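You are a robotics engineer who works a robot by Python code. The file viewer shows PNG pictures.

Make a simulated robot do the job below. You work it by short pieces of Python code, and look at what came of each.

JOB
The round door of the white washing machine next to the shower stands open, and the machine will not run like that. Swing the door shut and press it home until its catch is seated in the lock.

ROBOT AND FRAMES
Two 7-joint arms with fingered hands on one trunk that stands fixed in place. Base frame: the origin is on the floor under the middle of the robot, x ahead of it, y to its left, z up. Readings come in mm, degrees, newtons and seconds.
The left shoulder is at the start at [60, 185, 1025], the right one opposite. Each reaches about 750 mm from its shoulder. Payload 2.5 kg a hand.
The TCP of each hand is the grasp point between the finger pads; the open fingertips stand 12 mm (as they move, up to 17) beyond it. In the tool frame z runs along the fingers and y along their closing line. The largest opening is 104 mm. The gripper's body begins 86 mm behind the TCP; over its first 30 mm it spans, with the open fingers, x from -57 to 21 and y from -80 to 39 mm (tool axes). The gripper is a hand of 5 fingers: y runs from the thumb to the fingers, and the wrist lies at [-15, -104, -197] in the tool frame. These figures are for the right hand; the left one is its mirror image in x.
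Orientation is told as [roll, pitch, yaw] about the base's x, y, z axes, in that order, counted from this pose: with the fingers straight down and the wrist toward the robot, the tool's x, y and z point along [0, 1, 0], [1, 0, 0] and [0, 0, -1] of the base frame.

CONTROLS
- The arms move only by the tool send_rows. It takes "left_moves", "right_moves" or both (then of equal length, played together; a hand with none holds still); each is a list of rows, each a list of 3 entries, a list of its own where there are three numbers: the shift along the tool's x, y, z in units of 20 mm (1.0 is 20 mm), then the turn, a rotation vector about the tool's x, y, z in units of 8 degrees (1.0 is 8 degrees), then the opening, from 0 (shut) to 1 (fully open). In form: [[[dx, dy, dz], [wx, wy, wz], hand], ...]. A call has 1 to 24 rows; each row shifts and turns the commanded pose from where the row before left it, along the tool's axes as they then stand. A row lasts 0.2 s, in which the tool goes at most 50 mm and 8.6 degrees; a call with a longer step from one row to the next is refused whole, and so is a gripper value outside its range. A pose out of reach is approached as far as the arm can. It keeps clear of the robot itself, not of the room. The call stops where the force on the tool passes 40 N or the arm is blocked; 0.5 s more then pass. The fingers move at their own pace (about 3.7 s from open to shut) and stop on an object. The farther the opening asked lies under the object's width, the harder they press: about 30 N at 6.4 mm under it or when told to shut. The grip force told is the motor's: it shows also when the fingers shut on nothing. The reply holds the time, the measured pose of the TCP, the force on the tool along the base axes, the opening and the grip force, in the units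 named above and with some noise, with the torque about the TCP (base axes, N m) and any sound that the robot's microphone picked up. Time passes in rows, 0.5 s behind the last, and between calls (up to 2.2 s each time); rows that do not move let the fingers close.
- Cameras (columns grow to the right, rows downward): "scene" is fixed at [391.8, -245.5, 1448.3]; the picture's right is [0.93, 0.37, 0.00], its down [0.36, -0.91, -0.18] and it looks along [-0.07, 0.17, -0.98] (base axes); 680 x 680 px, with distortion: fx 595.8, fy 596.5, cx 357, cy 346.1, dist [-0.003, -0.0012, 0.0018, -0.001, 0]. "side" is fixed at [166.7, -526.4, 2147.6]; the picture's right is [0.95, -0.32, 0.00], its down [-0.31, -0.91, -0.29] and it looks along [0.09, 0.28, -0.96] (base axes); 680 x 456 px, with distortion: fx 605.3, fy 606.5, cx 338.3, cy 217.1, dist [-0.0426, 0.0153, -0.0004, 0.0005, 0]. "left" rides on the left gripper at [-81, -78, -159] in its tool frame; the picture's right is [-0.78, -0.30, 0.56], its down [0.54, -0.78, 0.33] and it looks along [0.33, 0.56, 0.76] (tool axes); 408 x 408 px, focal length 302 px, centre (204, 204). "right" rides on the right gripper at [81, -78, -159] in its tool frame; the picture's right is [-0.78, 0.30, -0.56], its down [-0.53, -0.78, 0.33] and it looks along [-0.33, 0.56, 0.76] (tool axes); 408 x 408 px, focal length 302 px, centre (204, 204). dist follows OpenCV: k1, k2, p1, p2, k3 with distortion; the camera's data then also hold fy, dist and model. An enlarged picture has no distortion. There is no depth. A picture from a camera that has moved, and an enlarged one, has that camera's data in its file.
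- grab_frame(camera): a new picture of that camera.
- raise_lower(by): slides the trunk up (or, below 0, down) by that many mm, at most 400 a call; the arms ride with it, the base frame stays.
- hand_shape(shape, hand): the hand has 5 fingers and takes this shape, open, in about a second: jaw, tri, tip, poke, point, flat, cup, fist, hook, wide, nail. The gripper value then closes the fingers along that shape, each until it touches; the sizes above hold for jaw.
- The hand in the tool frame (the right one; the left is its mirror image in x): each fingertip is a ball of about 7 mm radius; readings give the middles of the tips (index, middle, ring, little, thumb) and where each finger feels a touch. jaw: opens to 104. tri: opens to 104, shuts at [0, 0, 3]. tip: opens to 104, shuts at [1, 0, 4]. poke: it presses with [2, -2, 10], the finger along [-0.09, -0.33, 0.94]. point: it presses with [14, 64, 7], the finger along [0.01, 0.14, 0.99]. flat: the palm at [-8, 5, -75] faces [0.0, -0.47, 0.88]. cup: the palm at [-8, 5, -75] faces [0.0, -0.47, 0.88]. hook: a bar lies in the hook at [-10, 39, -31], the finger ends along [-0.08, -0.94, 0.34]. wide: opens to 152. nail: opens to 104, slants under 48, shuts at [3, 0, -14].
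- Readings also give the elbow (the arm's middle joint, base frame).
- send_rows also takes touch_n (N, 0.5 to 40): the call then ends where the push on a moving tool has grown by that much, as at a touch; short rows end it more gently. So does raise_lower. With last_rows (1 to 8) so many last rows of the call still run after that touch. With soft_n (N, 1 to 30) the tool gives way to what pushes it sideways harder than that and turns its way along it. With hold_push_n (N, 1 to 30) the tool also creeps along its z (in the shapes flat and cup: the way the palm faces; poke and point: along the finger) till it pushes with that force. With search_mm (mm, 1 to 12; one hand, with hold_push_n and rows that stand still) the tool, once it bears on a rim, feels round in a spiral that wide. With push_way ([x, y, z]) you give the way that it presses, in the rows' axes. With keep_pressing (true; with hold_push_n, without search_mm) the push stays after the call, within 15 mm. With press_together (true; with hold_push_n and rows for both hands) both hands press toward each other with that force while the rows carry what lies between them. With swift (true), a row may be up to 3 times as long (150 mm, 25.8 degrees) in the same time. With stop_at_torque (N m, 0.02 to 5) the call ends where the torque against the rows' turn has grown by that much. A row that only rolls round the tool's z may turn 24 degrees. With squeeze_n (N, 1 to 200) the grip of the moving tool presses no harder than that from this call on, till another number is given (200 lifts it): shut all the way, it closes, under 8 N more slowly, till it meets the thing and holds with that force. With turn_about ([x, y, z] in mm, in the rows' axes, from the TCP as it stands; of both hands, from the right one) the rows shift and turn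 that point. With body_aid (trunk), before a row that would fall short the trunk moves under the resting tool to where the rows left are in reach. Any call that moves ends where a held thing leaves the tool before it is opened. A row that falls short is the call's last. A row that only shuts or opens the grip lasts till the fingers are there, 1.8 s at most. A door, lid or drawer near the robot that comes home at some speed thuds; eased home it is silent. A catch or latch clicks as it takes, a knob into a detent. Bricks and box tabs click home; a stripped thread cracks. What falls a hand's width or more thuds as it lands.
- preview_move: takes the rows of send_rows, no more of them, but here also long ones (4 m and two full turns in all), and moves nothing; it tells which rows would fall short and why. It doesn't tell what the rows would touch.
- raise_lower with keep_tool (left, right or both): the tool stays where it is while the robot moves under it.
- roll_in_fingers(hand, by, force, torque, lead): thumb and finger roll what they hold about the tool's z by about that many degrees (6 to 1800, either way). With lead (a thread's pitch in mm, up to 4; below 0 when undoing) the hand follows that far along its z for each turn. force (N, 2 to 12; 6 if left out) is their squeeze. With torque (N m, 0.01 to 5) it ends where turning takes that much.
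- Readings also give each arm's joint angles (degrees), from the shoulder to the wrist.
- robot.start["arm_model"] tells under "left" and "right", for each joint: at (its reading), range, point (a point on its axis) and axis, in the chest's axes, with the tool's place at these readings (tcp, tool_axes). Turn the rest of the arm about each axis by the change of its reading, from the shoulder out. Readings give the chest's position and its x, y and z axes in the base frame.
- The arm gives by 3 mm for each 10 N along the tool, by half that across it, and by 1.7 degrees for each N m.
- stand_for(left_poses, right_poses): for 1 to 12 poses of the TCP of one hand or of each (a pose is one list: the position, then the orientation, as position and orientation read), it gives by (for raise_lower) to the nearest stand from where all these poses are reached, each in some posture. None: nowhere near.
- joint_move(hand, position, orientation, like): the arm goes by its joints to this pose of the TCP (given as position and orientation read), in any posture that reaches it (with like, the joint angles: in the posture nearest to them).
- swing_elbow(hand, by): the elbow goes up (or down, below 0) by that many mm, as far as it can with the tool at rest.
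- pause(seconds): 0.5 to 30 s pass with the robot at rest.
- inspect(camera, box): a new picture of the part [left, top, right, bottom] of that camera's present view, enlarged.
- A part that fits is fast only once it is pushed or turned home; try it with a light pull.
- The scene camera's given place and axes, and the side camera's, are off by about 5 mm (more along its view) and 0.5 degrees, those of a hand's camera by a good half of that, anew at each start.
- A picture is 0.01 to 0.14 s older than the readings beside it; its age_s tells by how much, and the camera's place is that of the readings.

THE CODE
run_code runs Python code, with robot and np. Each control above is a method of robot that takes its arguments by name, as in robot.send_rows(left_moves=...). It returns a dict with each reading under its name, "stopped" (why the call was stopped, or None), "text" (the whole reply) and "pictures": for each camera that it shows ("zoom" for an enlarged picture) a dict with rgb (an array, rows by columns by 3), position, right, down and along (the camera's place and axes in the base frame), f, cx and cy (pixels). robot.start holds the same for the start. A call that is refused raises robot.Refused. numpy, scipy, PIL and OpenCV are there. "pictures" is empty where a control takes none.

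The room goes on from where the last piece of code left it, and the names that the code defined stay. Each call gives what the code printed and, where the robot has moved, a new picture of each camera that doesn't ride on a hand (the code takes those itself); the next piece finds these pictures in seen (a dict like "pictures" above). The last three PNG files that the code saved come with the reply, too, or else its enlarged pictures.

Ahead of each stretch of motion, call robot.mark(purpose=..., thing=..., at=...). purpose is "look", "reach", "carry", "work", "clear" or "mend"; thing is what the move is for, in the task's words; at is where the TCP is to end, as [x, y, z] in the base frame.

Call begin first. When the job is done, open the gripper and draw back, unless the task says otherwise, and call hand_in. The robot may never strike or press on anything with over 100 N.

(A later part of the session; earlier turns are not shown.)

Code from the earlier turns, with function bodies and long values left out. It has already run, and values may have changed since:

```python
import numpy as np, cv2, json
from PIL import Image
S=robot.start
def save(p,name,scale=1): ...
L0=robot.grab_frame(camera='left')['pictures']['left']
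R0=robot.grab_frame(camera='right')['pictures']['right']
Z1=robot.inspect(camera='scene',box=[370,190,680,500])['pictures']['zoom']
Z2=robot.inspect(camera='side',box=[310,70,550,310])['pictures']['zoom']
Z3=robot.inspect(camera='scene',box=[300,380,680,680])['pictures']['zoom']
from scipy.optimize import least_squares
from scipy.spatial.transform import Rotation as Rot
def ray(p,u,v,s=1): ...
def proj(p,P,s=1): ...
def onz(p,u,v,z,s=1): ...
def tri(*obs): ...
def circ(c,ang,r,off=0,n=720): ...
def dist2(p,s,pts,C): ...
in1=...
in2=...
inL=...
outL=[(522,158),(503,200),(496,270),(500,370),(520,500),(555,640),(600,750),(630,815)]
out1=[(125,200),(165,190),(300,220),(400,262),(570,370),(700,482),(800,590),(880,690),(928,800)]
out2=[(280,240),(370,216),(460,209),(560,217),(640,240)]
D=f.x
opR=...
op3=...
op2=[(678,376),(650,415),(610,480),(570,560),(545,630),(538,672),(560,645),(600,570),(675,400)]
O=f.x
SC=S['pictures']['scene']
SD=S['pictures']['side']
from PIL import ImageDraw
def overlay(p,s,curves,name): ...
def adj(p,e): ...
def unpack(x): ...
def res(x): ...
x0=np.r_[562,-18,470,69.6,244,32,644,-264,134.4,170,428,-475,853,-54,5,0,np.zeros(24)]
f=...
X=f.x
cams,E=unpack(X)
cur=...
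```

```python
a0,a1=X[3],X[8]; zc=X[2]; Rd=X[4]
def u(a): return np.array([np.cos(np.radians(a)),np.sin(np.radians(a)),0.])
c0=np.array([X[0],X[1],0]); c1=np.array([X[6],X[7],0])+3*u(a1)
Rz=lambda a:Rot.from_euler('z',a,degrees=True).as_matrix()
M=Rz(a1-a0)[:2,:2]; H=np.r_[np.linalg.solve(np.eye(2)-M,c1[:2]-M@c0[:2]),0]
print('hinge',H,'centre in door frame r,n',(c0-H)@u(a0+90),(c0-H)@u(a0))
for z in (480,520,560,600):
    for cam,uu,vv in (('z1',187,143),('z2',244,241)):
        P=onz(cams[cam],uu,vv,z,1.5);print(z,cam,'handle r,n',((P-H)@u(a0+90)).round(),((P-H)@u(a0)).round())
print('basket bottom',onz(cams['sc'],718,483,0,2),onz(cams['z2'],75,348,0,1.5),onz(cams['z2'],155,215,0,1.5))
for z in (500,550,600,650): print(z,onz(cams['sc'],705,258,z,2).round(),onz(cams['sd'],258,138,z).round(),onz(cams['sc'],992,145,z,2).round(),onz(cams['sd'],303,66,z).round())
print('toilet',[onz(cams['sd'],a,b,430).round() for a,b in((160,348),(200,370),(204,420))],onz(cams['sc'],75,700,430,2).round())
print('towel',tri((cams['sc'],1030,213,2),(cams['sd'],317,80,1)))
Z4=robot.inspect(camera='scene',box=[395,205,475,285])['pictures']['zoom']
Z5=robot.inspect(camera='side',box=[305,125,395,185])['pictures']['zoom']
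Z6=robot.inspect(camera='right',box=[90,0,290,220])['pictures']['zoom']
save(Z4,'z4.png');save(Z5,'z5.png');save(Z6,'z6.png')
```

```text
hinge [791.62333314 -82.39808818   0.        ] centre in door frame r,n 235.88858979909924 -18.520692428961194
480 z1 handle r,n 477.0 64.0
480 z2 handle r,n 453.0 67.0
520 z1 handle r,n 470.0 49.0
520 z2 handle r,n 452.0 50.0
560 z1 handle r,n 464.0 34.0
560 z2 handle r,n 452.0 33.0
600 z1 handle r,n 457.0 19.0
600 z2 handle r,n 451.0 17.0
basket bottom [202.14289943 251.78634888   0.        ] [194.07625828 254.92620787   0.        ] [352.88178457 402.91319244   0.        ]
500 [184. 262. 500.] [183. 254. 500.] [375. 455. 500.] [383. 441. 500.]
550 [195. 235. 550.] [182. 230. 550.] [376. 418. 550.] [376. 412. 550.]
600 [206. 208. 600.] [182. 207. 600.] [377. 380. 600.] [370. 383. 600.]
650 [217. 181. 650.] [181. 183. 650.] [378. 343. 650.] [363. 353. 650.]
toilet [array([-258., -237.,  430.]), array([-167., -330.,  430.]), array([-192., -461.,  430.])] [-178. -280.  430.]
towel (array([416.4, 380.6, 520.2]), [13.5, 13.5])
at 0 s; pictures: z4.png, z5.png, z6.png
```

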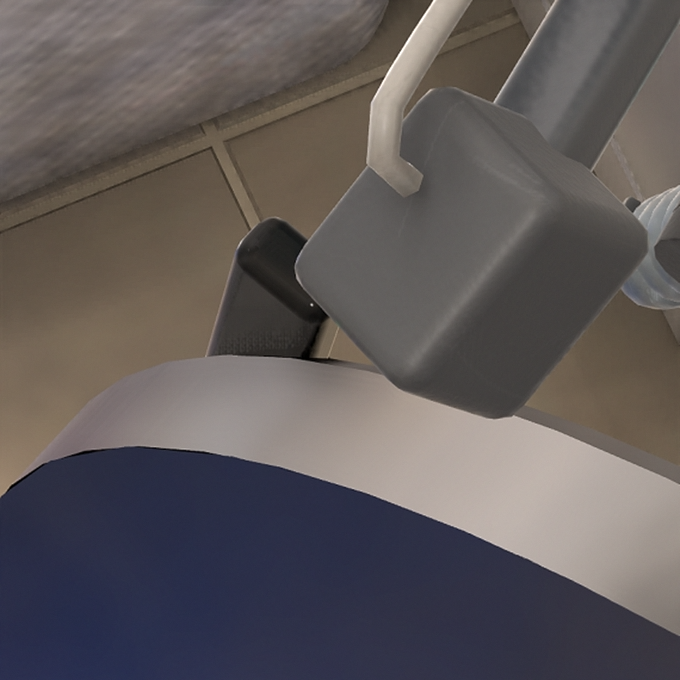

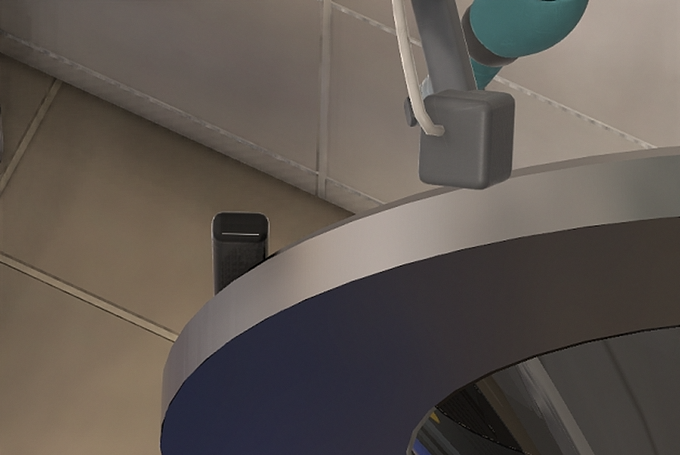

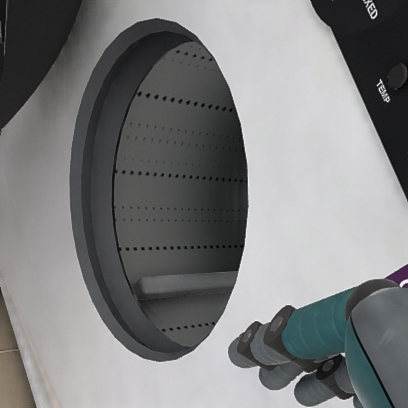

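```python
R_0=np.array([[0,1,0],[1,0,0],[0,0,-1.]]).T
def ori2R(o): return Rot.from_euler('xyz',o,degrees=True).as_matrix()@R_0
def R2ori(R): return Rot.from_matrix(R@R_0.T).as_euler('xyz',degrees=True)
def dpt(th,r,n,z):  # th = opening angle
    a=a1-th; return H+r*u(a+90)+n*u(a)+np.array([0,0,z])
def rows_from(poses,p,R,g=1.0):
    out=[]
    for q,Q in poses:
        out.append([list(map(float,R.T@(q-p)/20)),list(map(float,Rot.from_matrix(R.T@Q).as_rotvec(degrees=True)/8)),g]); p,R=q,Q
    return out
def handR(yaw,up,roll=0):
    ax=np.array([0,0.77,0.64])
    return Rz(yaw)@Rot.from_euler('y',-up,degrees=True).as_matrix()@R_0@Rot.from_rotvec(np.radians(roll)*ax/np.linalg.norm(ax)).as_matrix()
pL=np.array(S['left_position']);RL=ori2R(S['left_orientation'])
for name,tip in (('flat',np.array([5,110,-17.])),('fist',np.array([5,38,-28.]))):
  for low in (0,100,150,200,300):
    r,z=390,610
    Q=handR(-62,15)
    poses=[(dpt(th,r,18,z+low)-Q@tip,Q) for th in (70,65,55,45,35,25,20,15,10,5,0,-2,-4,-6)]
    pv=robot.preview_move(left_moves=rows_from(poses,pL,RL))
    print(name,low,pv['text'][:700]);print()
```

```text
flat 0 left hand would fall short: row 11, 12, 13, 14 (row 11: the arm would meet the robot's body; short by 30.0 mm and 0.0 degrees; the last pose is in reach with the trunk moved by -250.0 mm; with body_aid the robot looks for a place from which the rows are in reach)
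left fingertips at the last pose, as now bent (base frame): [[499.0, -337.0, 578.0], [515.0, -330.0, 577.0], [530.0, -322.0, 581.0], [539.0, -308.0, 599.0], [451.0, -234.0, 548.0]]

flat 100 left hand would fall short: row 13, 14 (row 13: the arm would meet the robot's body; short by 7.0 mm and 0.0 degrees; the last pose is in reach with the trunk moved by -150.0 mm; with body_aid the robot looks for a place from which the rows are in reach)
left fingertips at the last pose, as now bent (base frame): [[499.0, -337.0, 678.0], [515.0, -330.0, 677.0], [530.0, -322.0, 681.0], [539.0, -308.0, 699.0], [451.0, -234.0, 648.0]]

flat 150 left hand would fall short: row 14 (row 14: the arm would meet the robot's body; short by 14.0 mm and 0.0 degrees; the last pose is in reach with the trunk moved by -100.0 mm; with body_aid the robot looks for a place from which the rows are in reach)
left fingertips at the last pose, as now bent (base frame): [[499.0, -337.0, 728.0], [515.0, -330.0, 727.0], [530.0, -322.0, 731.0], [539.0, -308.0, 749.0], [451.0, -234.0, 698.0]]

flat 200 every row is in reach
left fingertips at the last pose, as now bent (base frame): [[499.0, -337.0, 778.0], [515.0, -330.0, 777.0], [530.0, -322.0, 781.0], [539.0, -308.0, 799.0], [451.0, -234.0, 748.0]]

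flat 300 every row is in reach
left fingertips at the last pose, as now bent (base frame): [[499.0, -337.0, 878.0], [515.0, -330.0, 877.0], [530.0, -322.0, 881.0], [539.0, -308.0, 899.0], [451.0, -234.0, 848.0]]

fist 0 left hand would fall short: row 9, 10, 11, 12, 13, 14 (row 9: the arm would meet the robot's body; short by 34.0 mm and 0.0 degrees; no clear posture reaches the last pose from here; with body_aid the robot looks for a place from which the rows are in reach)
left fingertips at the last pose, as now bent (base frame): [[533.0, -401.0, 586.0], [549.0, -394.0, 585.0], [564.0, -386.0, 589.0], [573.0, -372.0, 607.0], [485.0, -298.0, 556.0]]

fist 100 left hand would fall short: row 10, 11, 12, 13, 14 (row 10: the arm would meet the robot's body; short by 17.0 mm and 0.0 degrees; no clear posture reaches the last pose from here; with body_aid the robot looks for a place from which the rows are in reach)
left fingertips at the last pose, as now bent (base frame): [[533.0, -401.0, 686.0], [549.0, -394.0, 685.0], [564.0, -386.0, 689.0], [573.0, -372.0, 707.0], [485.0, -298.0, 656.0]]

fist 150 left hand would fall short: row 11, 12, 13, 14 (row 11: the arm can't take that pose from this posture; short by 34.0 mm and 0.0 degrees; no clear posture reaches the last pose from here; with body_aid the robot looks for a place from which the rows are in reach)
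left fingertips at the last pose, as now bent (base frame): [[533.0, -401.0, 736.0], [549.0, -394.0, 735.0], [564.0, -386.0, 739.0], [573.0, -372.0, 757.0], [485.0, -298.0, 706.0]]

fist 200 left hand would fall short: row 10, 11, 12, 13, 14 (row 10: the arm would meet the robot's body; short by 4.0 mm and 0.0 degrees; no clear posture reaches the last pose from here; with body_aid the robot looks for a place from which the rows are in reach)
left fingertips at the last pose, as now bent (base frame): [[533.0, -401.0, 786.0], [549.0, -394.0, 785.0], [564.0, -386.0, 789.0], [573.0, -372.0, 807.0], [485.0, -298.0, 756.0]]

fist 300 left hand would fall short: row 11, 12, 13, 14 (row 11: the arm would meet the robot's body; short by 23.0 mm and 0.0 degrees; no clear posture reaches the last pose from here; with body_aid the robot looks for a place from which the rows are in reach)
left fingertips at the last pose, as now bent (base frame): [[533.0, -401.0, 886.0], [549.0, -394.0, 885.0], [564.0, -386.0, 889.0], [573.0, -372.0, 907.0], [485.0, -298.0, 856.0]]
at 0 s; pictures: scene, side
```

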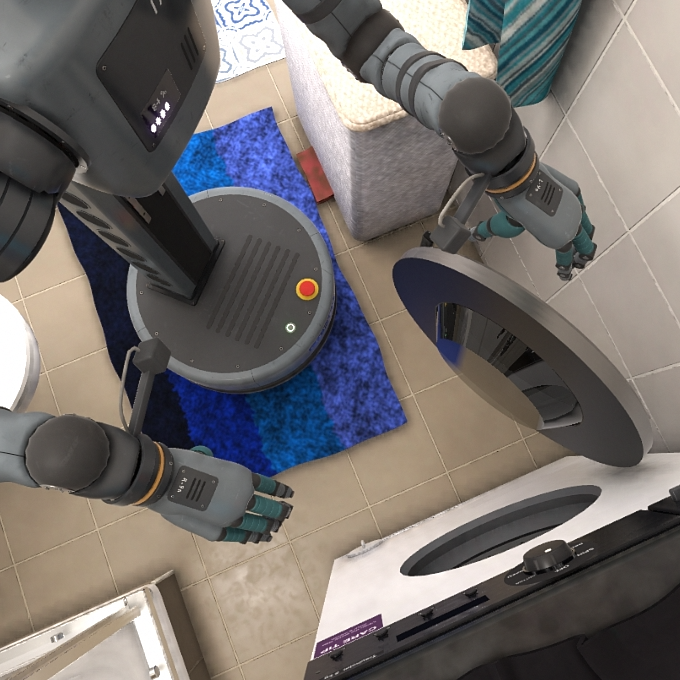

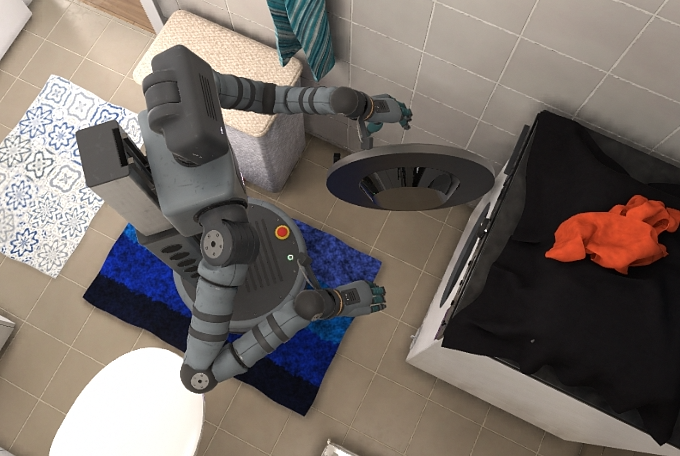

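```python
robot.mark(purpose='reach',thing='the round door of the washing machine',at=[400,205,635])
r=robot.hand_shape(shape='flat',hand='left');print(r['text'])
L1=robot.grab_frame(camera='left')['pictures']['left'];save(L1,'l1.png',2)
```

```text
clock: 0.9
left_position: [483.0, 47.6, 770.2]
left_orientation: [0.1, 0.2, 0.0]
left_contact_force: [0.2, -0.6, 1.1]
left_wrist_torque: [-0.01, 0.01, -0.02]
left_gripper_width: 0.1
left_grasp_force: 0.1
left_shape: flat
left_fingertips: [[-11.1, 92.7, -19.5], [10.7, 104.6, -18.3], [32.1, 94.9, -20.9], [54.6, 73.4, -33.0], [-47.7, 52.3, -46.3]]
left_joint angles: [35.4, 6.8, -33.1, 107.0, 4.9, -102.0, 34.4]
left_elbow: [229.1, 205.5, 815.0]
right_position: [275.0, -317.4, 739.9]
right_orientation: [0.1, 0.1, 0.1]
right_contact_force: [-0.5, 0.8, -0.7]
right_wrist_torque: [0.01, 0.0, 0.02]
right_gripper_width: 103.6
right_grasp_force: 0.1
right_shape: jaw
right_fingertips: [[6.6, 57.6, 3.2], [-10.6, 59.1, 5.1], [-28.0, 58.7, 0.4], [-43.6, 56.5, -18.6], [0.2, -58.8, 2.7]]
right_joint angles: [-54.3, 44.9, 43.8, 143.5, 49.6, -63.4, 17.9]
right_elbow: [-79.0, -383.8, 904.2]
trunk travel left (down, up): [-580.0, 270.0]
chest position: [1.7, -1.4, 1024.9]
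chest axes: [[1.0, 0.0, -0.0022], [0.0, 1.0, 0.0014], [0.0022, -0.0014, 1.0]]
at 1 s; pictures: scene, side, l1.png
```

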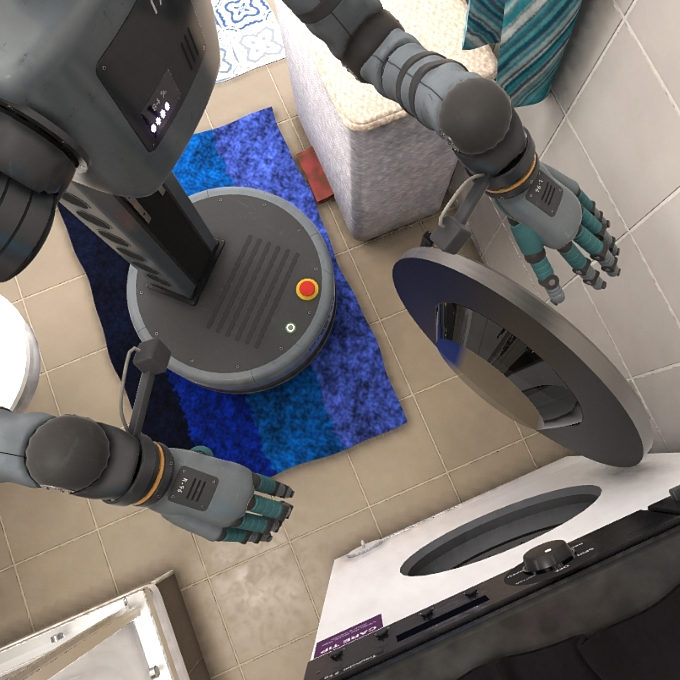

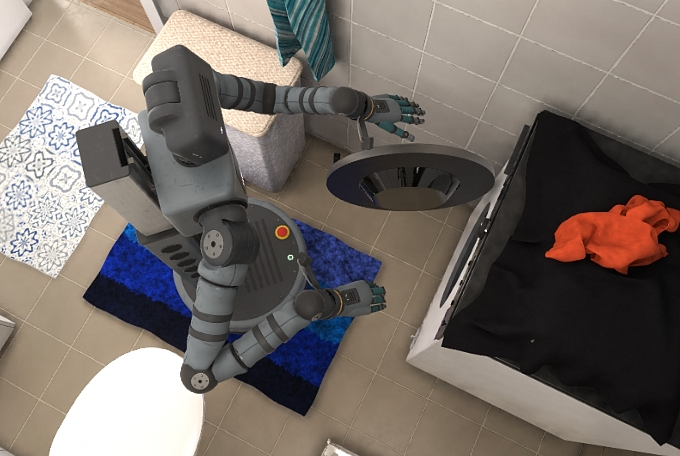

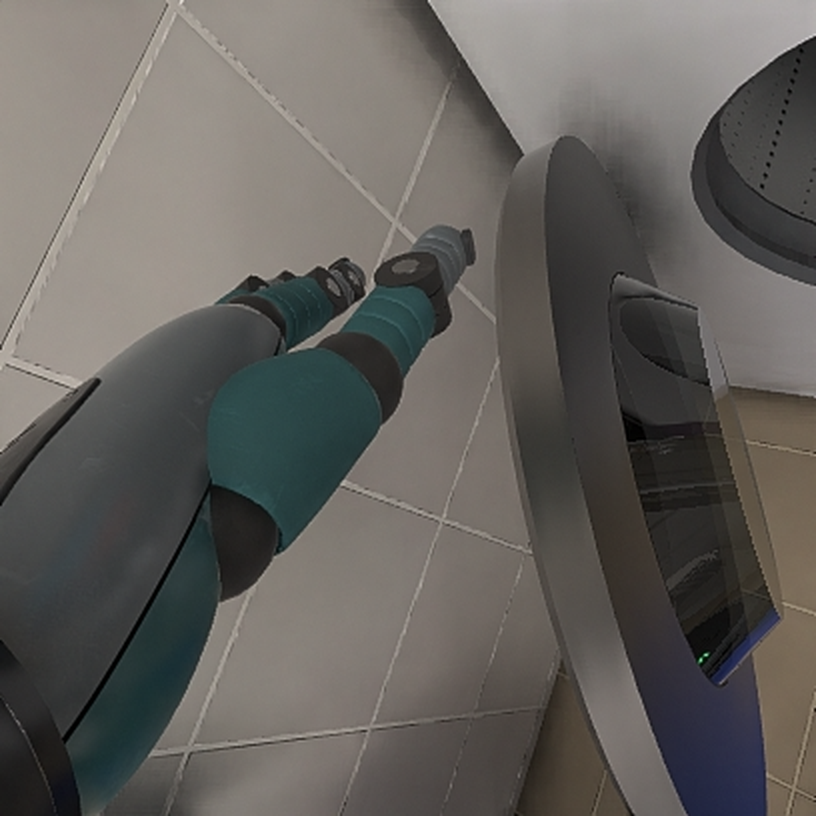

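```python
import re
last=r
tip=np.array([10.7,104.6,-18.3])
pL=np.array(r['left_position']);RL=ori2R([0,0.1,0])
def plan(rr,z,y0,y1,up0,up1,ths):
    out=[]
    for th in ths:
        k=np.clip(th/65,0,1);Q=handR(y1+(y0-y1)*k,up1+(up0-up1)*k)
        out.append((dpt(th,rr,25,z)-Q@tip,Q))
    return out
ths=[71,65,55,45,35,25,18,12,6,2,0,-1,-2,-3,-4,-5,-6,-7,-8]
for low in (120,160,200):
  for rr,z in ((400,590),(380,615)):
    for y1 in (-55,-62,-68):
      o=[]
      for up in (10,17,24):
        pv=robot.preview_move(left_moves=rows_from(plan(rr,z+low,-72,y1,5,up,ths),pL,RL))
        m=re.search(r'fall short: row (\d+)',pv['text'])
        o.append((ths[int(m.group(1))-1],'body' if "robot's body" in pv['text'] else 'reach') if m else None)
      print(low,rr,z,y1,o)
```

```text
120 400 590 -55 [(-2, 'body'), (-3, 'body'), (-2, 'body')]
120 400 590 -62 [(-3, 'body'), (-4, 'body'), (-3, 'body')]
120 400 590 -68 [(-3, 'body'), (-2, 'body'), (-3, 'body')]
120 380 615 -55 [(-5, 'body'), (-6, 'body'), (-6, 'body')]
120 380 615 -62 [(-4, 'body'), (-5, 'body'), (-5, 'body')]
120 380 615 -68 [(-4, 'body'), (-4, 'body'), (-4, 'body')]
160 400 590 -55 [(-4, 'body'), (-5, 'body'), (-5, 'body')]
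160 400 590 -62 [(-3, 'body'), (-5, 'body'), (-6, 'body')]
160 400 590 -68 [(-3, 'body'), (-4, 'body'), (-4, 'body')]
160 380 615 -55 [(-5, 'body'), (-7, 'body'), (-8, 'body')]
160 380 615 -62 [(-6, 'body'), (-8, 'body'), (-8, 'body')]
160 380 615 -68 [(-5, 'body'), (-7, 'body'), (-7, 'body')]
200 400 590 -55 [(-4, 'body'), (-7, 'body'), (-7, 'body')]
200 400 590 -62 [(-5, 'body'), (-7, 'body'), (-7, 'body')]
200 400 590 -68 [(-5, 'body'), (-6, 'body'), (-7, 'body')]
200 380 615 -55 [(-7, 'body'), None, None]
200 380 615 -62 [(-7, 'body'), None, None]
200 380 615 -68 [(-7, 'body'), (-8, 'body'), None]
at 1 s; pictures: scene, side
```

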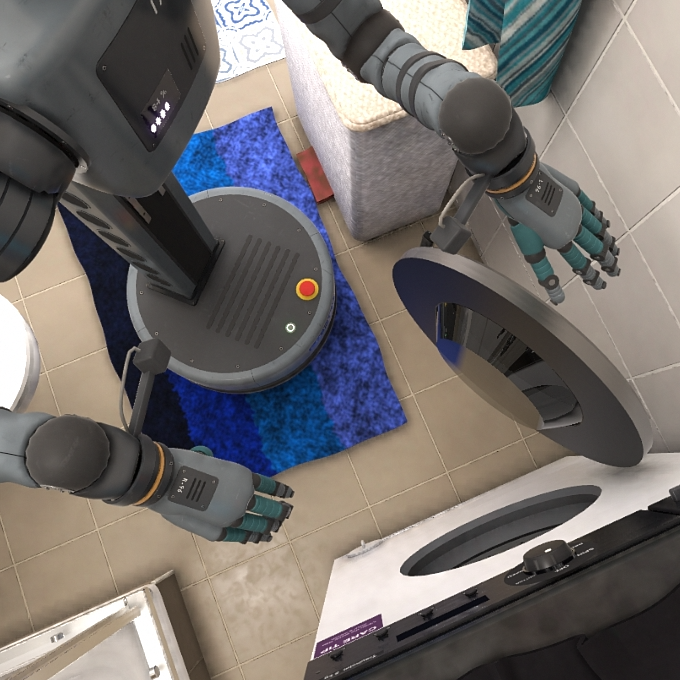

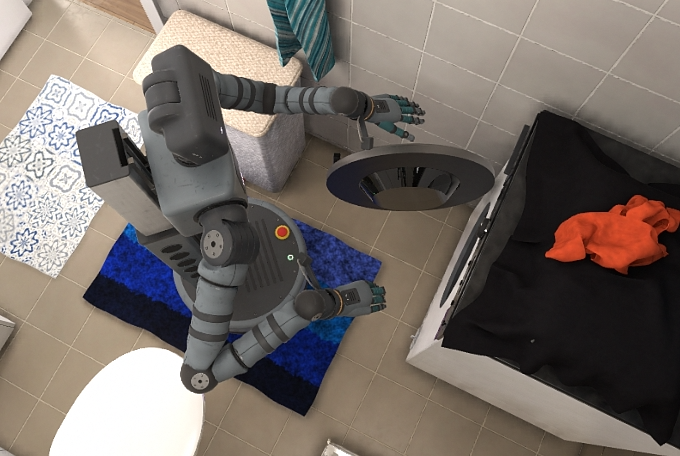

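```python
def onplane(p,uu,vv,s,P0,n):
    o,d=ray(p,uu,vv,s);return o+d*((P0-o)@n)/(d@n)
nw=np.array([1,1,0])/2**.5
for k in (760,800):
    print(k,[onplane(cams['sc'],a,b,2,np.array([k,0,0]),nw).round() for a,b in((1025,213),(1095,195),(1162,5),(927,97))],[onplane(cams['sd'],a,b,1,np.array([k,0,0]),nw).round() for a,b in((317,80),(335,62),(325,2),(282,65))])
tips=np.array(last['left_fingertips']);wr=np.array([15,-104,-197.]);camL=np.array([-81,-78,-159.])
for roll in (-60,-45,45,60):
    for th,yaw,up in((65,-48,8),(0,-60,20)):
        Q=handR(yaw,up,roll);p=dpt(th,380,25,600)-Q@tip;a=a1-th
        P=p+np.r_[tips,[wr],[camL]]@Q.T
        print(roll,th,'n',((P-H)@u(a)).round(),'r',((P-H)@u(a+90)).round(),'z',P[:,2].round(),'wrist',P[5].round())
AM=S['arm_model']['left']
def fk(q,chest):
    pts=np.array(AM['point'],float);ax=np.array(AM['axis'],float);R=np.eye(3);t=np.zeros(3);J=[]
    for i in range(7):
        J.append(R@pts[i]+t)
        Ri=Rot.from_rotvec(ax[i]/np.linalg.norm(ax[i])*np.radians(q[i]-AM['at'][i])).as_matrix()
        t=R@(pts[i]-Ri@pts[i])+t;R=R@Ri
    return R@np.array(AM['tcp'])+t+chest,R@np.array(AM['tool_axes']).T,np.array(J)+chest
rg=np.array(AM['range'])
def ik(p,Q,q0,chest):
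    def e(q):
        a,B,_=fk(q,chest);return np.r_[a-p,3*Rot.from_matrix(B.T@Q).as_rotvec(degrees=True),0.05*(q-q0)]
    f=least_squares(e,np.clip(q0,rg[:,0]+.1,rg[:,1]-.1),bounds=(rg[:,0],rg[:,1]));return f.x,np.abs(f.fun[:6]).max()
from scipy.spatial.transform import Slerp
def seg(t0,Q0,t1,Q1,n,ease=True):
    sl=Slerp([0,1],Rot.from_matrix([Q0,Q1]));o=[]
    for i in range(1,n+1):
        s=i/n
        if ease:s=0.5*s+0.5*s*s*(3-2*s)
        Q=sl(s).as_matrix();o.append((t0+(t1-t0)*s-Q@tip,Q))
    return o
for roll in (-55,55):
    q=np.array(last['left_joint angles']);ch=np.array(last['chest position'])
    ps=seg(pL+RL@tip,RL,dpt(71,380,25,760),handR(-48,8,roll),12)
    for th in range(65,-6,-5):
        k=max(th,0)/65;Q=handR(-60+12*k,20-12*k,roll);ps.append((dpt(th,380,25,760)-Q@tip,Q))
    print('roll',roll,robot.preview_move(left_moves=rows_from(ps[2::3][:4]+ps[12:],pL,RL))['text'][:250])
    for i,(p,Q) in enumerate(ps):
        q,e=ik(p,Q,q,ch)
        if i%3==2:print(i,q.round(),round(e,1),fk(q,ch)[2][[3,5]].round().tolist())
```

```text
760 [array([420., 340., 593.]), array([457., 303., 691.]), array([442., 318., 842.]), array([310., 450., 537.])] [array([402., 358., 543.]), array([445., 315., 688.]), array([427., 333., 935.]), array([319., 441., 540.])]
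800 [array([422., 378., 538.]), array([461., 339., 642.]), array([445., 355., 803.]), array([305., 495., 478.])] [array([411., 389., 486.]), array([455., 345., 636.]), array([436., 364., 891.]), array([324., 476., 483.])]
-60 65 n [ 10.  25.  40.  61.   2. 139.  50.] r [388. 380. 393. 418. 421. 585. 543.] z [618. 600. 587. 582. 669. 743. 785.] wrist [291. 251. 743.]
-60 0 n [ 33.  25.  38.  66.  73. 274. 224.] r [395. 380. 369. 354. 408. 309. 383.] z [618. 600. 584. 571. 662. 691. 749.] wrist [ 379. -104.  691.]
-45 65 n [  8.  25.  44.  69.  -4. 139.  39.] r [392. 380. 390. 411. 432. 584. 559.] z [614. 600. 589. 586. 659. 744. 771.] wrist [292. 251. 744.]
-45 0 n [ 36.  25.  36.  61.  80. 274. 233.] r [398. 380. 365. 345. 417. 309. 399.] z [613. 600. 586. 576. 651. 693. 733.] wrist [ 380. -105.  693.]
45 65 n [ 24.  25.  42.  65.  31. 132.  81.] r [402. 380. 373. 376. 462. 584. 614.] z [588. 600. 615. 639. 588. 749. 661.] wrist [290. 245. 749.]
45 0 n [ 43.  25.  25.  38. 102. 273. 273.] r [386. 380. 361. 338. 394. 315. 376.] z [584. 600. 615. 635. 573. 698. 611.] wrist [ 376. -109.  698.]
60 65 n [ 30.  25.  37.  56.  45. 131. 102.] r [400. 380. 373. 376. 459. 585. 610.] z [586. 600. 619. 646. 582. 749. 650.] wrist [289. 244. 749.]
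60 0 n [ 43.  25.  24.  37. 101. 274. 272.] r [381. 380. 365. 346. 380. 316. 355.] z [582. 600. 619. 643. 566. 698. 599.] wrist [ 374. -110.  698.]
roll -55 every row is in reach
left fingertips at the last pose, as now bent (base frame): [[508.0, -359.0, 777.0], [525.0, -354.0, 760.0], [526.0, -337.0, 745.0], [519.0, -306.0, 733.0], [467.0, -342.0, 818.0]]
2 [  29.   10.  -25.  115.   15. -101.   32.] 0.0 [[205.0, 225.0, 800.0], [362.0, 110.0, 966.0]]
5 [ 19.  14. -10. 122.  32. -98.  28.] 0.0 [[163.0, 248.0, 782.0], [340.0, 180.0, 954.0]]
8 [  9.  16.   5. 123.  52. -97.  21.] 0.0 [[119.0, 260.0, 772.0], [321.0, 246.0, 928.0]]
11 [  3.  16.  14. 120.  64. -97.  15.] 0.0 [[94.0, 263.0, 768.0], [309.0, 287.0, 904.0]]
14 [ -4.   6.  -0. 132.  51. -92.  20.] 0.0 [[59.0, 215.0, 756.0], [272.0, 197.0, 896.0]]
17 [ -6.  -3. -17. 129.  35. -84.  21.] 0.0 [[53.0, 165.0, 755.0], [266.0, 110.0, 884.0]]
20 [ -1. -13. -28. 114.  26. -75.  21.] 0.0 [[75.0, 115.0, 764.0], [287.0, 23.0, 872.0]]
23 [ 11. -23. -30.  89.  25. -63.  17.] 0.0 [[124.0, 70.0, 788.0], [334.0, -57.0, 860.0]]
26 [ 43. -23. -48.  49.  52. -37.  22.] 0.1 [[235.0, 66.0, 856.0], [402.0, -128.0, 852.0]]
roll 55 every row is in reach
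left fingertips at the last pose, as now bent (base frame): [[511.0, -343.0, 744.0], [527.0, -354.0, 760.0], [538.0, -344.0, 778.0], [543.0, -320.0, 800.0], [470.0, -303.0, 727.0]]
2 [ 28.  20. -34. 118.  11. -94.  22.] 0.0 [[197.0, 265.0, 806.0], [343.0, 107.0, 945.0]]
5 [ 20.  41. -32. 126.  23. -73.   1.] 0.0 [[147.0, 352.0, 831.0], [311.0, 178.0, 920.0]]
8 [ 16.  61. -32. 126.  39. -49. -24.] 0.0 [[114.0, 415.0, 893.0], [303.0, 244.0, 909.0]]
11 [ 18.  71. -37. 122.  55. -35. -49.] 0.0 [[106.0, 436.0, 935.0], [307.0, 280.0, 910.0]]
14 [ 16.  54. -39. 134.  30. -52. -36.] 0.0 [[121.0, 395.0, 865.0], [270.0, 190.0, 902.0]]
17 [ 19.  33. -49. 130.  15. -62. -35.] 0.0 [[150.0, 317.0, 806.0], [263.0, 104.0, 891.0]]
20 [ 25.  14. -57. 115.   7. -61. -36.] 0.0 [[181.0, 233.0, 787.0], [284.0, 17.0, 879.0]]
23 [ 33.  -2. -59.  90.   7. -50. -37.] 0.0 [[214.0, 156.0, 804.0], [330.0, -63.0, 867.0]]
26 [ 47. -20. -58.  50.  14. -30. -42.] 0.0 [[248.0, 74.0, 866.0], [397.0, -134.0, 858.0]]
at 1 s; pictures: scene, side
```

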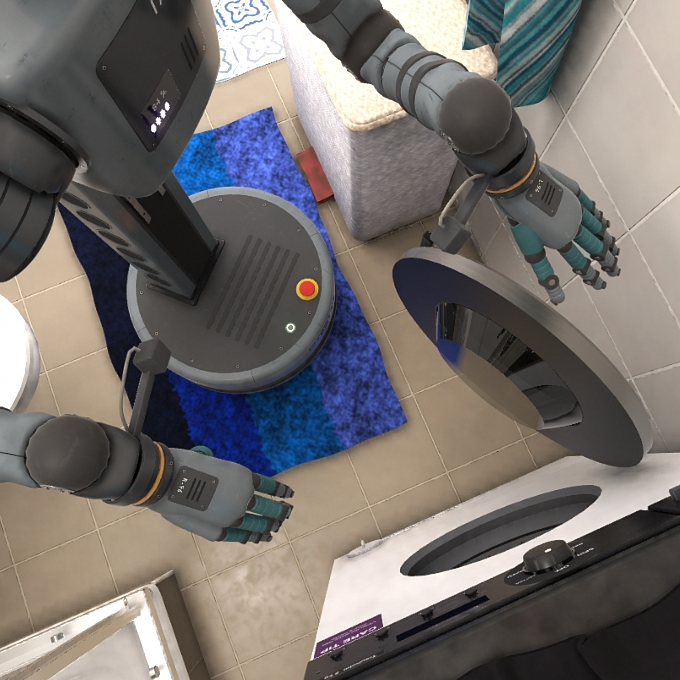

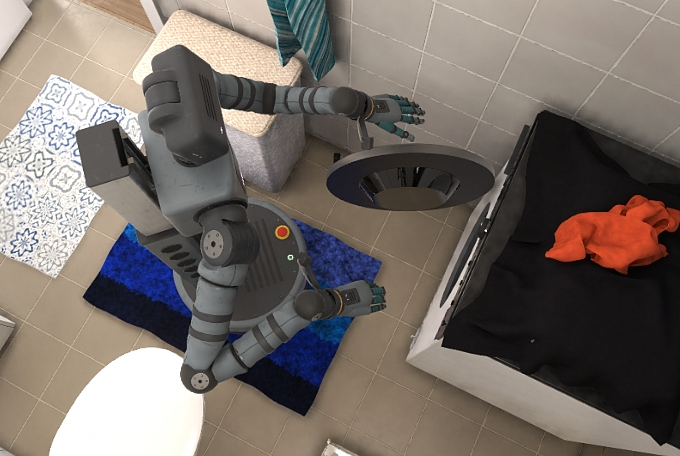

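```python
B1=adj(robot.inspect(camera='scene',box=[280,0,580,200])['pictures']['zoom'],E[0])
B2=adj(robot.inspect(camera='side',box=[200,0,360,160])['pictures']['zoom'],E[1])
def rect(p,z,x0=60,x1=500,y0=160,y1=520):
    xs,ys=np.meshgrid(np.arange(x0,x1,1.),np.arange(y1,y0,-1.))
    uv=proj(p,np.c_[xs.ravel(),ys.ravel(),np.full(xs.size,float(z))]).reshape(*xs.shape,2).astype(np.float32)
    return cv2.remap(p['rgb'],uv[...,0],uv[...,1],cv2.INTER_CUBIC)
im=np.vstack([np.hstack([rect(B1,z) for z in (480,560,640)]),np.hstack([rect(B2,z) for z in (480,560,640)]),np.hstack([rect(B1,z)//2+rect(B2,z)//2 for z in (480,560,640)])])
Image.fromarray(im).save('b.png')
```

```text
at 1 s; pictures: b.png
```

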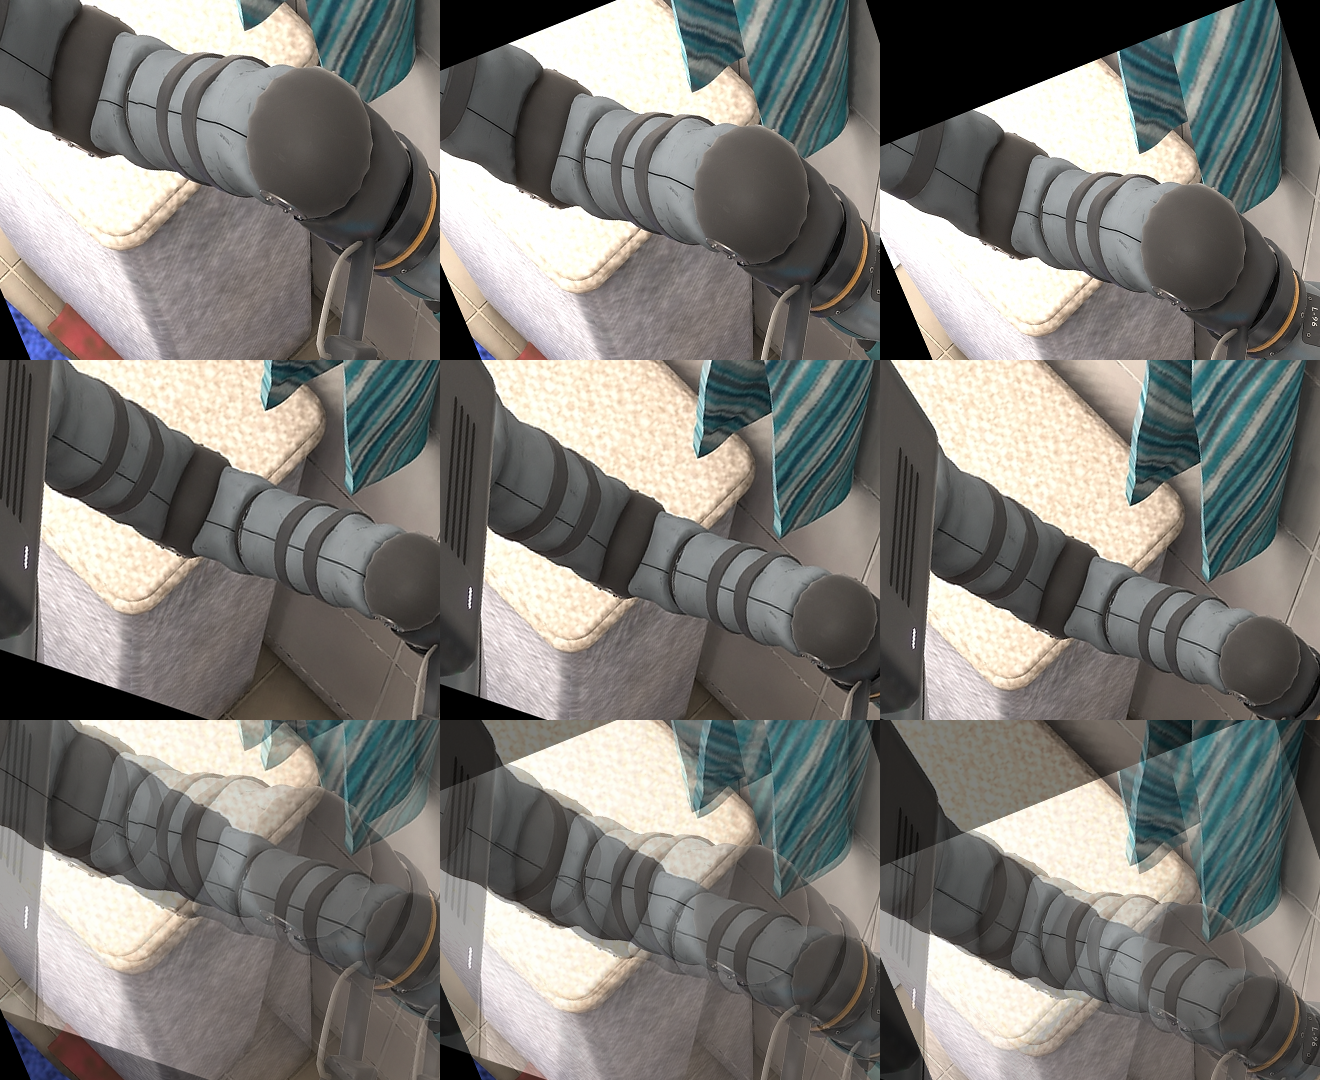

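```python
RR,ZZ,LOW,ROLL=385,605,140,40
def Qat(th):
    k=np.clip(th/65,0,1);return handR(-57+7*k,20-12*k,ROLL)
def pose(th,dz=0,n=25):
    Q=Qat(th);return dpt(th,RR,n,ZZ+dz)-Q@tip,Q
ps=seg(pL+RL@tip,RL,dpt(70,RR,25,ZZ+LOW),Qat(70),11)
rows=rows_from(ps,pL,RL)
mx=max(np.linalg.norm(w[1])*8 for w in rows);print(mx,max(np.linalg.norm(w[0])*20 for w in rows))
p,Q=ps[-1];print('wrist',p+Q@wr,'cam',p+Q@camL)
chk=[65,50,35,20,10,0,-2,-3,-4,-5,-6]
print(robot.preview_move(left_moves=rows_from(ps+[pose(t,LOW) for t in chk],pL,RL))['text'][:300])
if mx<8.5:
    robot.mark(purpose='reach',thing='the round door of the washing machine',at=[float(v) for v in pose(70)[0]])
    last=robot.send_rows(left_moves=rows);print(last['text'])
    L2=robot.grab_frame(camera='left')['pictures']['left'];save(L2,'l2.png',2)
```

```text
9.09682230472953 22.40460078911412
wrist [306.78440289 282.08136502 894.46638912] cam [256.74006992 239.91778824 810.47950007]
left hand would fall short: row 22 (row 22: the arm would meet the robot's body; short by 5.0 mm and 0.0 degrees; the last pose is in reach with the trunk moved by -50.0 mm; with body_aid the robot looks for a place from which the rows are in reach)
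left fingertips at the last pose, as now bent (bas
at 1 s; pictures: scene, side
```

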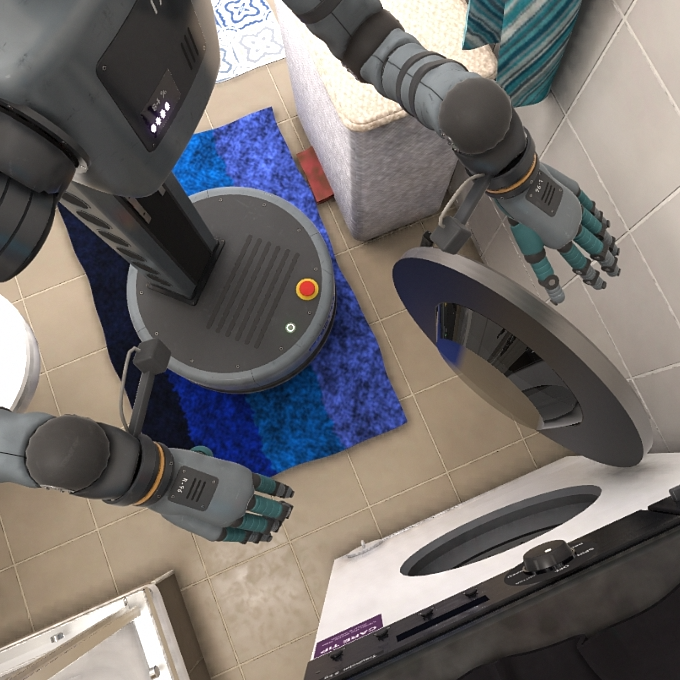

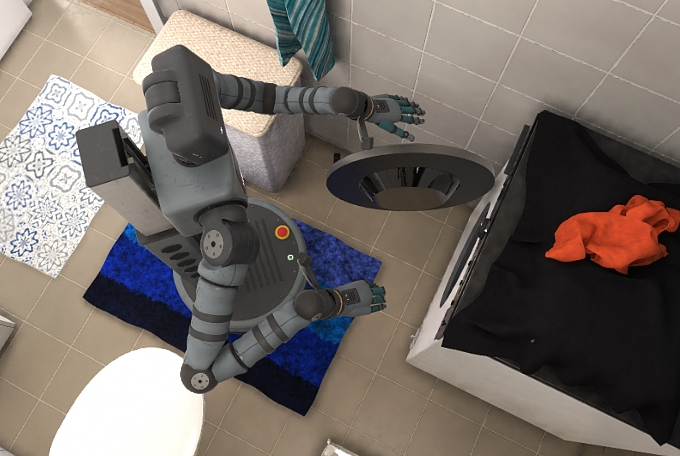

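```python
ps=seg(pL+RL@tip,RL,dpt(70,RR,25,ZZ+LOW),Qat(70),13)
rows=rows_from(ps,pL,RL)
robot.mark(purpose='reach',thing='the round door of the washing machine',at=[float(v) for v in pose(70)[0]])
last=robot.send_rows(left_moves=rows);print(last['text']);print(ps[-1][0],R2ori(ps[-1][1]))
L2=robot.grab_frame(camera='left')['pictures']['left']
cc=np.array([X[0],X[1],zc])
overlay(adj(L2,np.zeros(6)),2,[(circ(cc,a0,Rd,26,n=200),'lime'),(circ(cc,a0,205,36,n=200),'red'),(circ(dpt(65,RR,18,ZZ),a0,7,n=30),'yellow')],'l2.png')
```

```text
clock: 4.6
left_position: [426.9, 207.1, 722.5]
left_orientation: [32.9, -0.5, -74.2]
left_contact_force: [1.4, 0.7, 0.2]
left_wrist_torque: [-0.02, 0.0, 0.0]
left_gripper_width: 0.1
left_grasp_force: 0.0
left_shape: flat
left_fingertips: [[-11.7, 93.0, -20.0], [9.7, 106.0, -18.7], [32.0, 96.7, -24.2], [55.3, 75.9, -36.1], [-41.0, 56.4, -47.3]]
left_joint angles: [12.9, 68.9, -32.4, 120.8, 61.0, -37.2, -44.2]
left_elbow: [103.3, 433.5, 926.2]
right_position: [275.2, -316.5, 739.4]
right_orientation: [0.0, 0.1, 0.1]
right_contact_force: [0.1, 0.7, 0.4]
right_wrist_torque: [-0.01, -0.01, -0.03]
right_gripper_width: 103.6
right_grasp_force: 0.0
right_shape: jaw
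right_fingertips: [[6.6, 57.6, 3.2], [-10.6, 59.1, 5.1], [-28.0, 58.7, 0.4], [-43.6, 56.5, -18.6], [0.2, -58.8, 2.7]]
right_joint angles: [-54.2, 45.0, 43.9, 143.4, 49.7, -63.4, 17.9]
right_elbow: [-79.6, -385.6, 909.5]
left joints allow a turn about the tool's z of: [220.0, -90.0]
trunk travel left (down, up): [-580.0, 270.0]
chest position: [1.3, 0.6, 1024.4]
chest axes: [[1.0, 0.0, -0.0015], [0.0, 1.0, 0.0001], [0.0015, -0.0001, 1.0]]
[427.13604821 205.79934204 722.57533514] [ 33.14362067  -0.6865973  -74.2614031 ]
at 5 s; pictures: scene, side, l2.png
```

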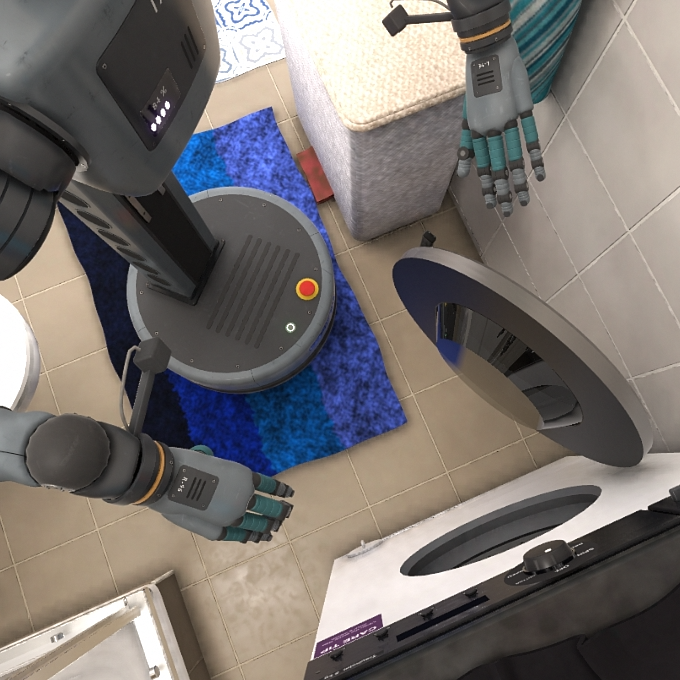

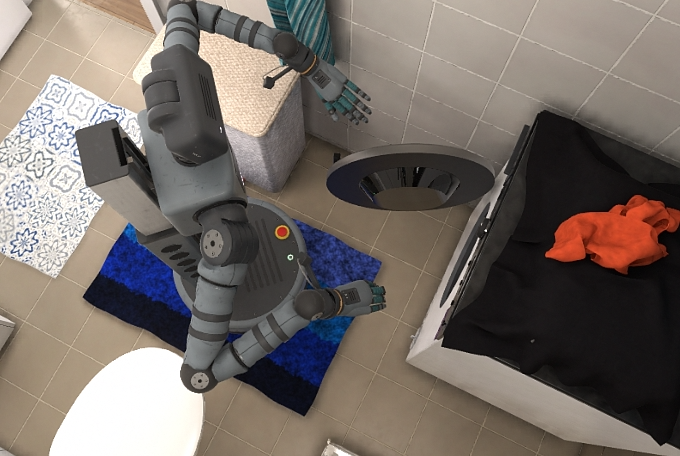

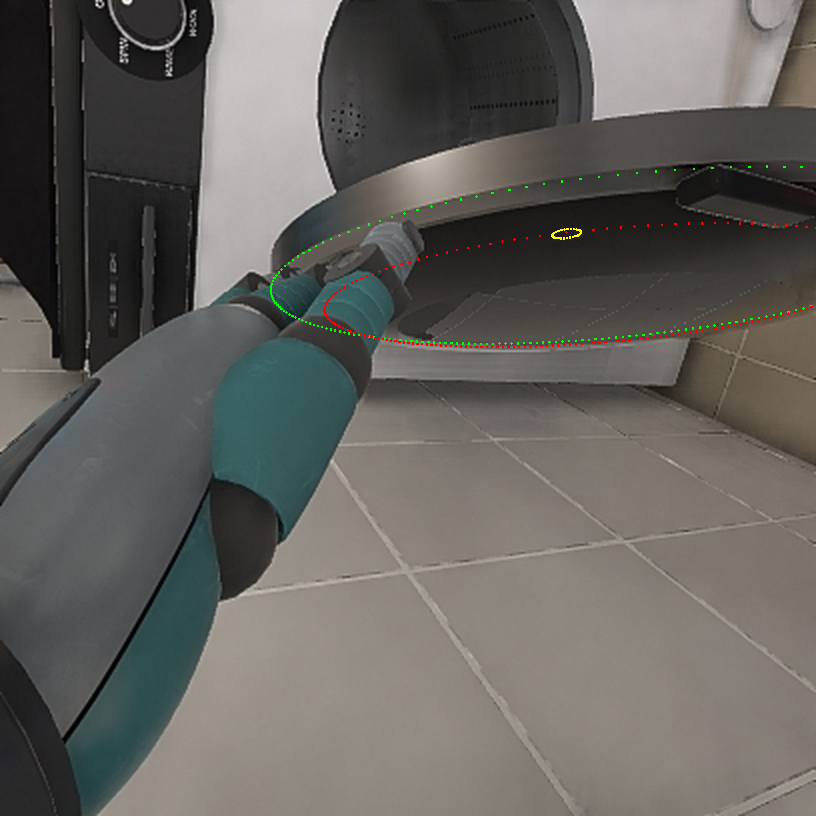

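```python
Ph,e=tri((L2,697,187,2),(cams['z2'],244,243,1.5),(cams['sc'],429.5,236.5,1))
print('handle top',Ph,e,(Ph-H)@u(a0+90),(Ph-H)@u(a0))
tips=np.array(last['left_fingertips'])
for th in (70,65,50,30,0):
    p,Q=pose(th);P=p+tips@Q.T;a=a1-min(th,65);print(th,'n',((P-H)@u(a)).round(),'r',((P-H)@u(a+90)).round(),'z',P[:,2].round())
if Ph[2]<570:
    last=robot.raise_lower(by=-LOW);print(last['text'])
    L3=robot.grab_frame(camera='left')['pictures']['left'];save(L3,'l3.png',2)
    R3=robot.grab_frame(camera='right')['pictures']['right'];save(R3,'r3.png',2)
```

```text
handle top [374.9  91.4 594.3] [0.1, 1.1, 1.2] 451.147920973202 18.15668581785862
70 n [56. 57. 74. 98. 63.] r [404. 381. 374. 376. 458.] z [594. 605. 621. 644. 600.]
65 n [23. 23. 40. 65. 29.] r [408. 385. 378. 380. 461.] z [594. 605. 621. 644. 600.]
50 n [29. 23. 38. 63. 50.] r [407. 386. 374. 370. 457.] z [593. 605. 621. 643. 597.]
30 n [36. 24. 34. 57. 75.] r [404. 386. 371. 358. 441.] z [592. 605. 621. 642. 593.]
0 n [43. 24. 26. 40. 96.] r [395. 387. 368. 344. 405.] z [590. 605. 621. 640. 586.]
at 5 s; pictures: none, as the robot has not moved
```

```python
Z7=robot.inspect(camera='left',box=[268,30,408,170])['pictures']['zoom']
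Z8=robot.inspect(camera='scene',box=[395,205,475,285])['pictures']['zoom']
print({a:(b if a!='rgb' else b.shape) for a,b in Z7.items()})
g=lambda p:(255*(p['rgb']/255.)**0.6).astype(np.uint8)
Image.fromarray(g(Z7)).resize((816,816),Image.LANCZOS).save('z7.png');Image.fromarray(g(Z8)).save('z8.png');Image.fromarray(g(Z5)).save('z5.png')
```

```text
{'position': array([256.5, 240.1, 812.2]), 'right': array([-0.4135,  0.1817, -0.8922]), 'down': array([0.3948, 0.9188, 0.0041]), 'along': array([ 0.8205, -0.3505, -0.4517]), 'f': 879.2, 'cx': -186.5, 'cy': 507.1, 'age_s': 0.071, 'rgb': (408, 408, 3)}
at 5 s; pictures: z7.png, z8.png, z5.png
```

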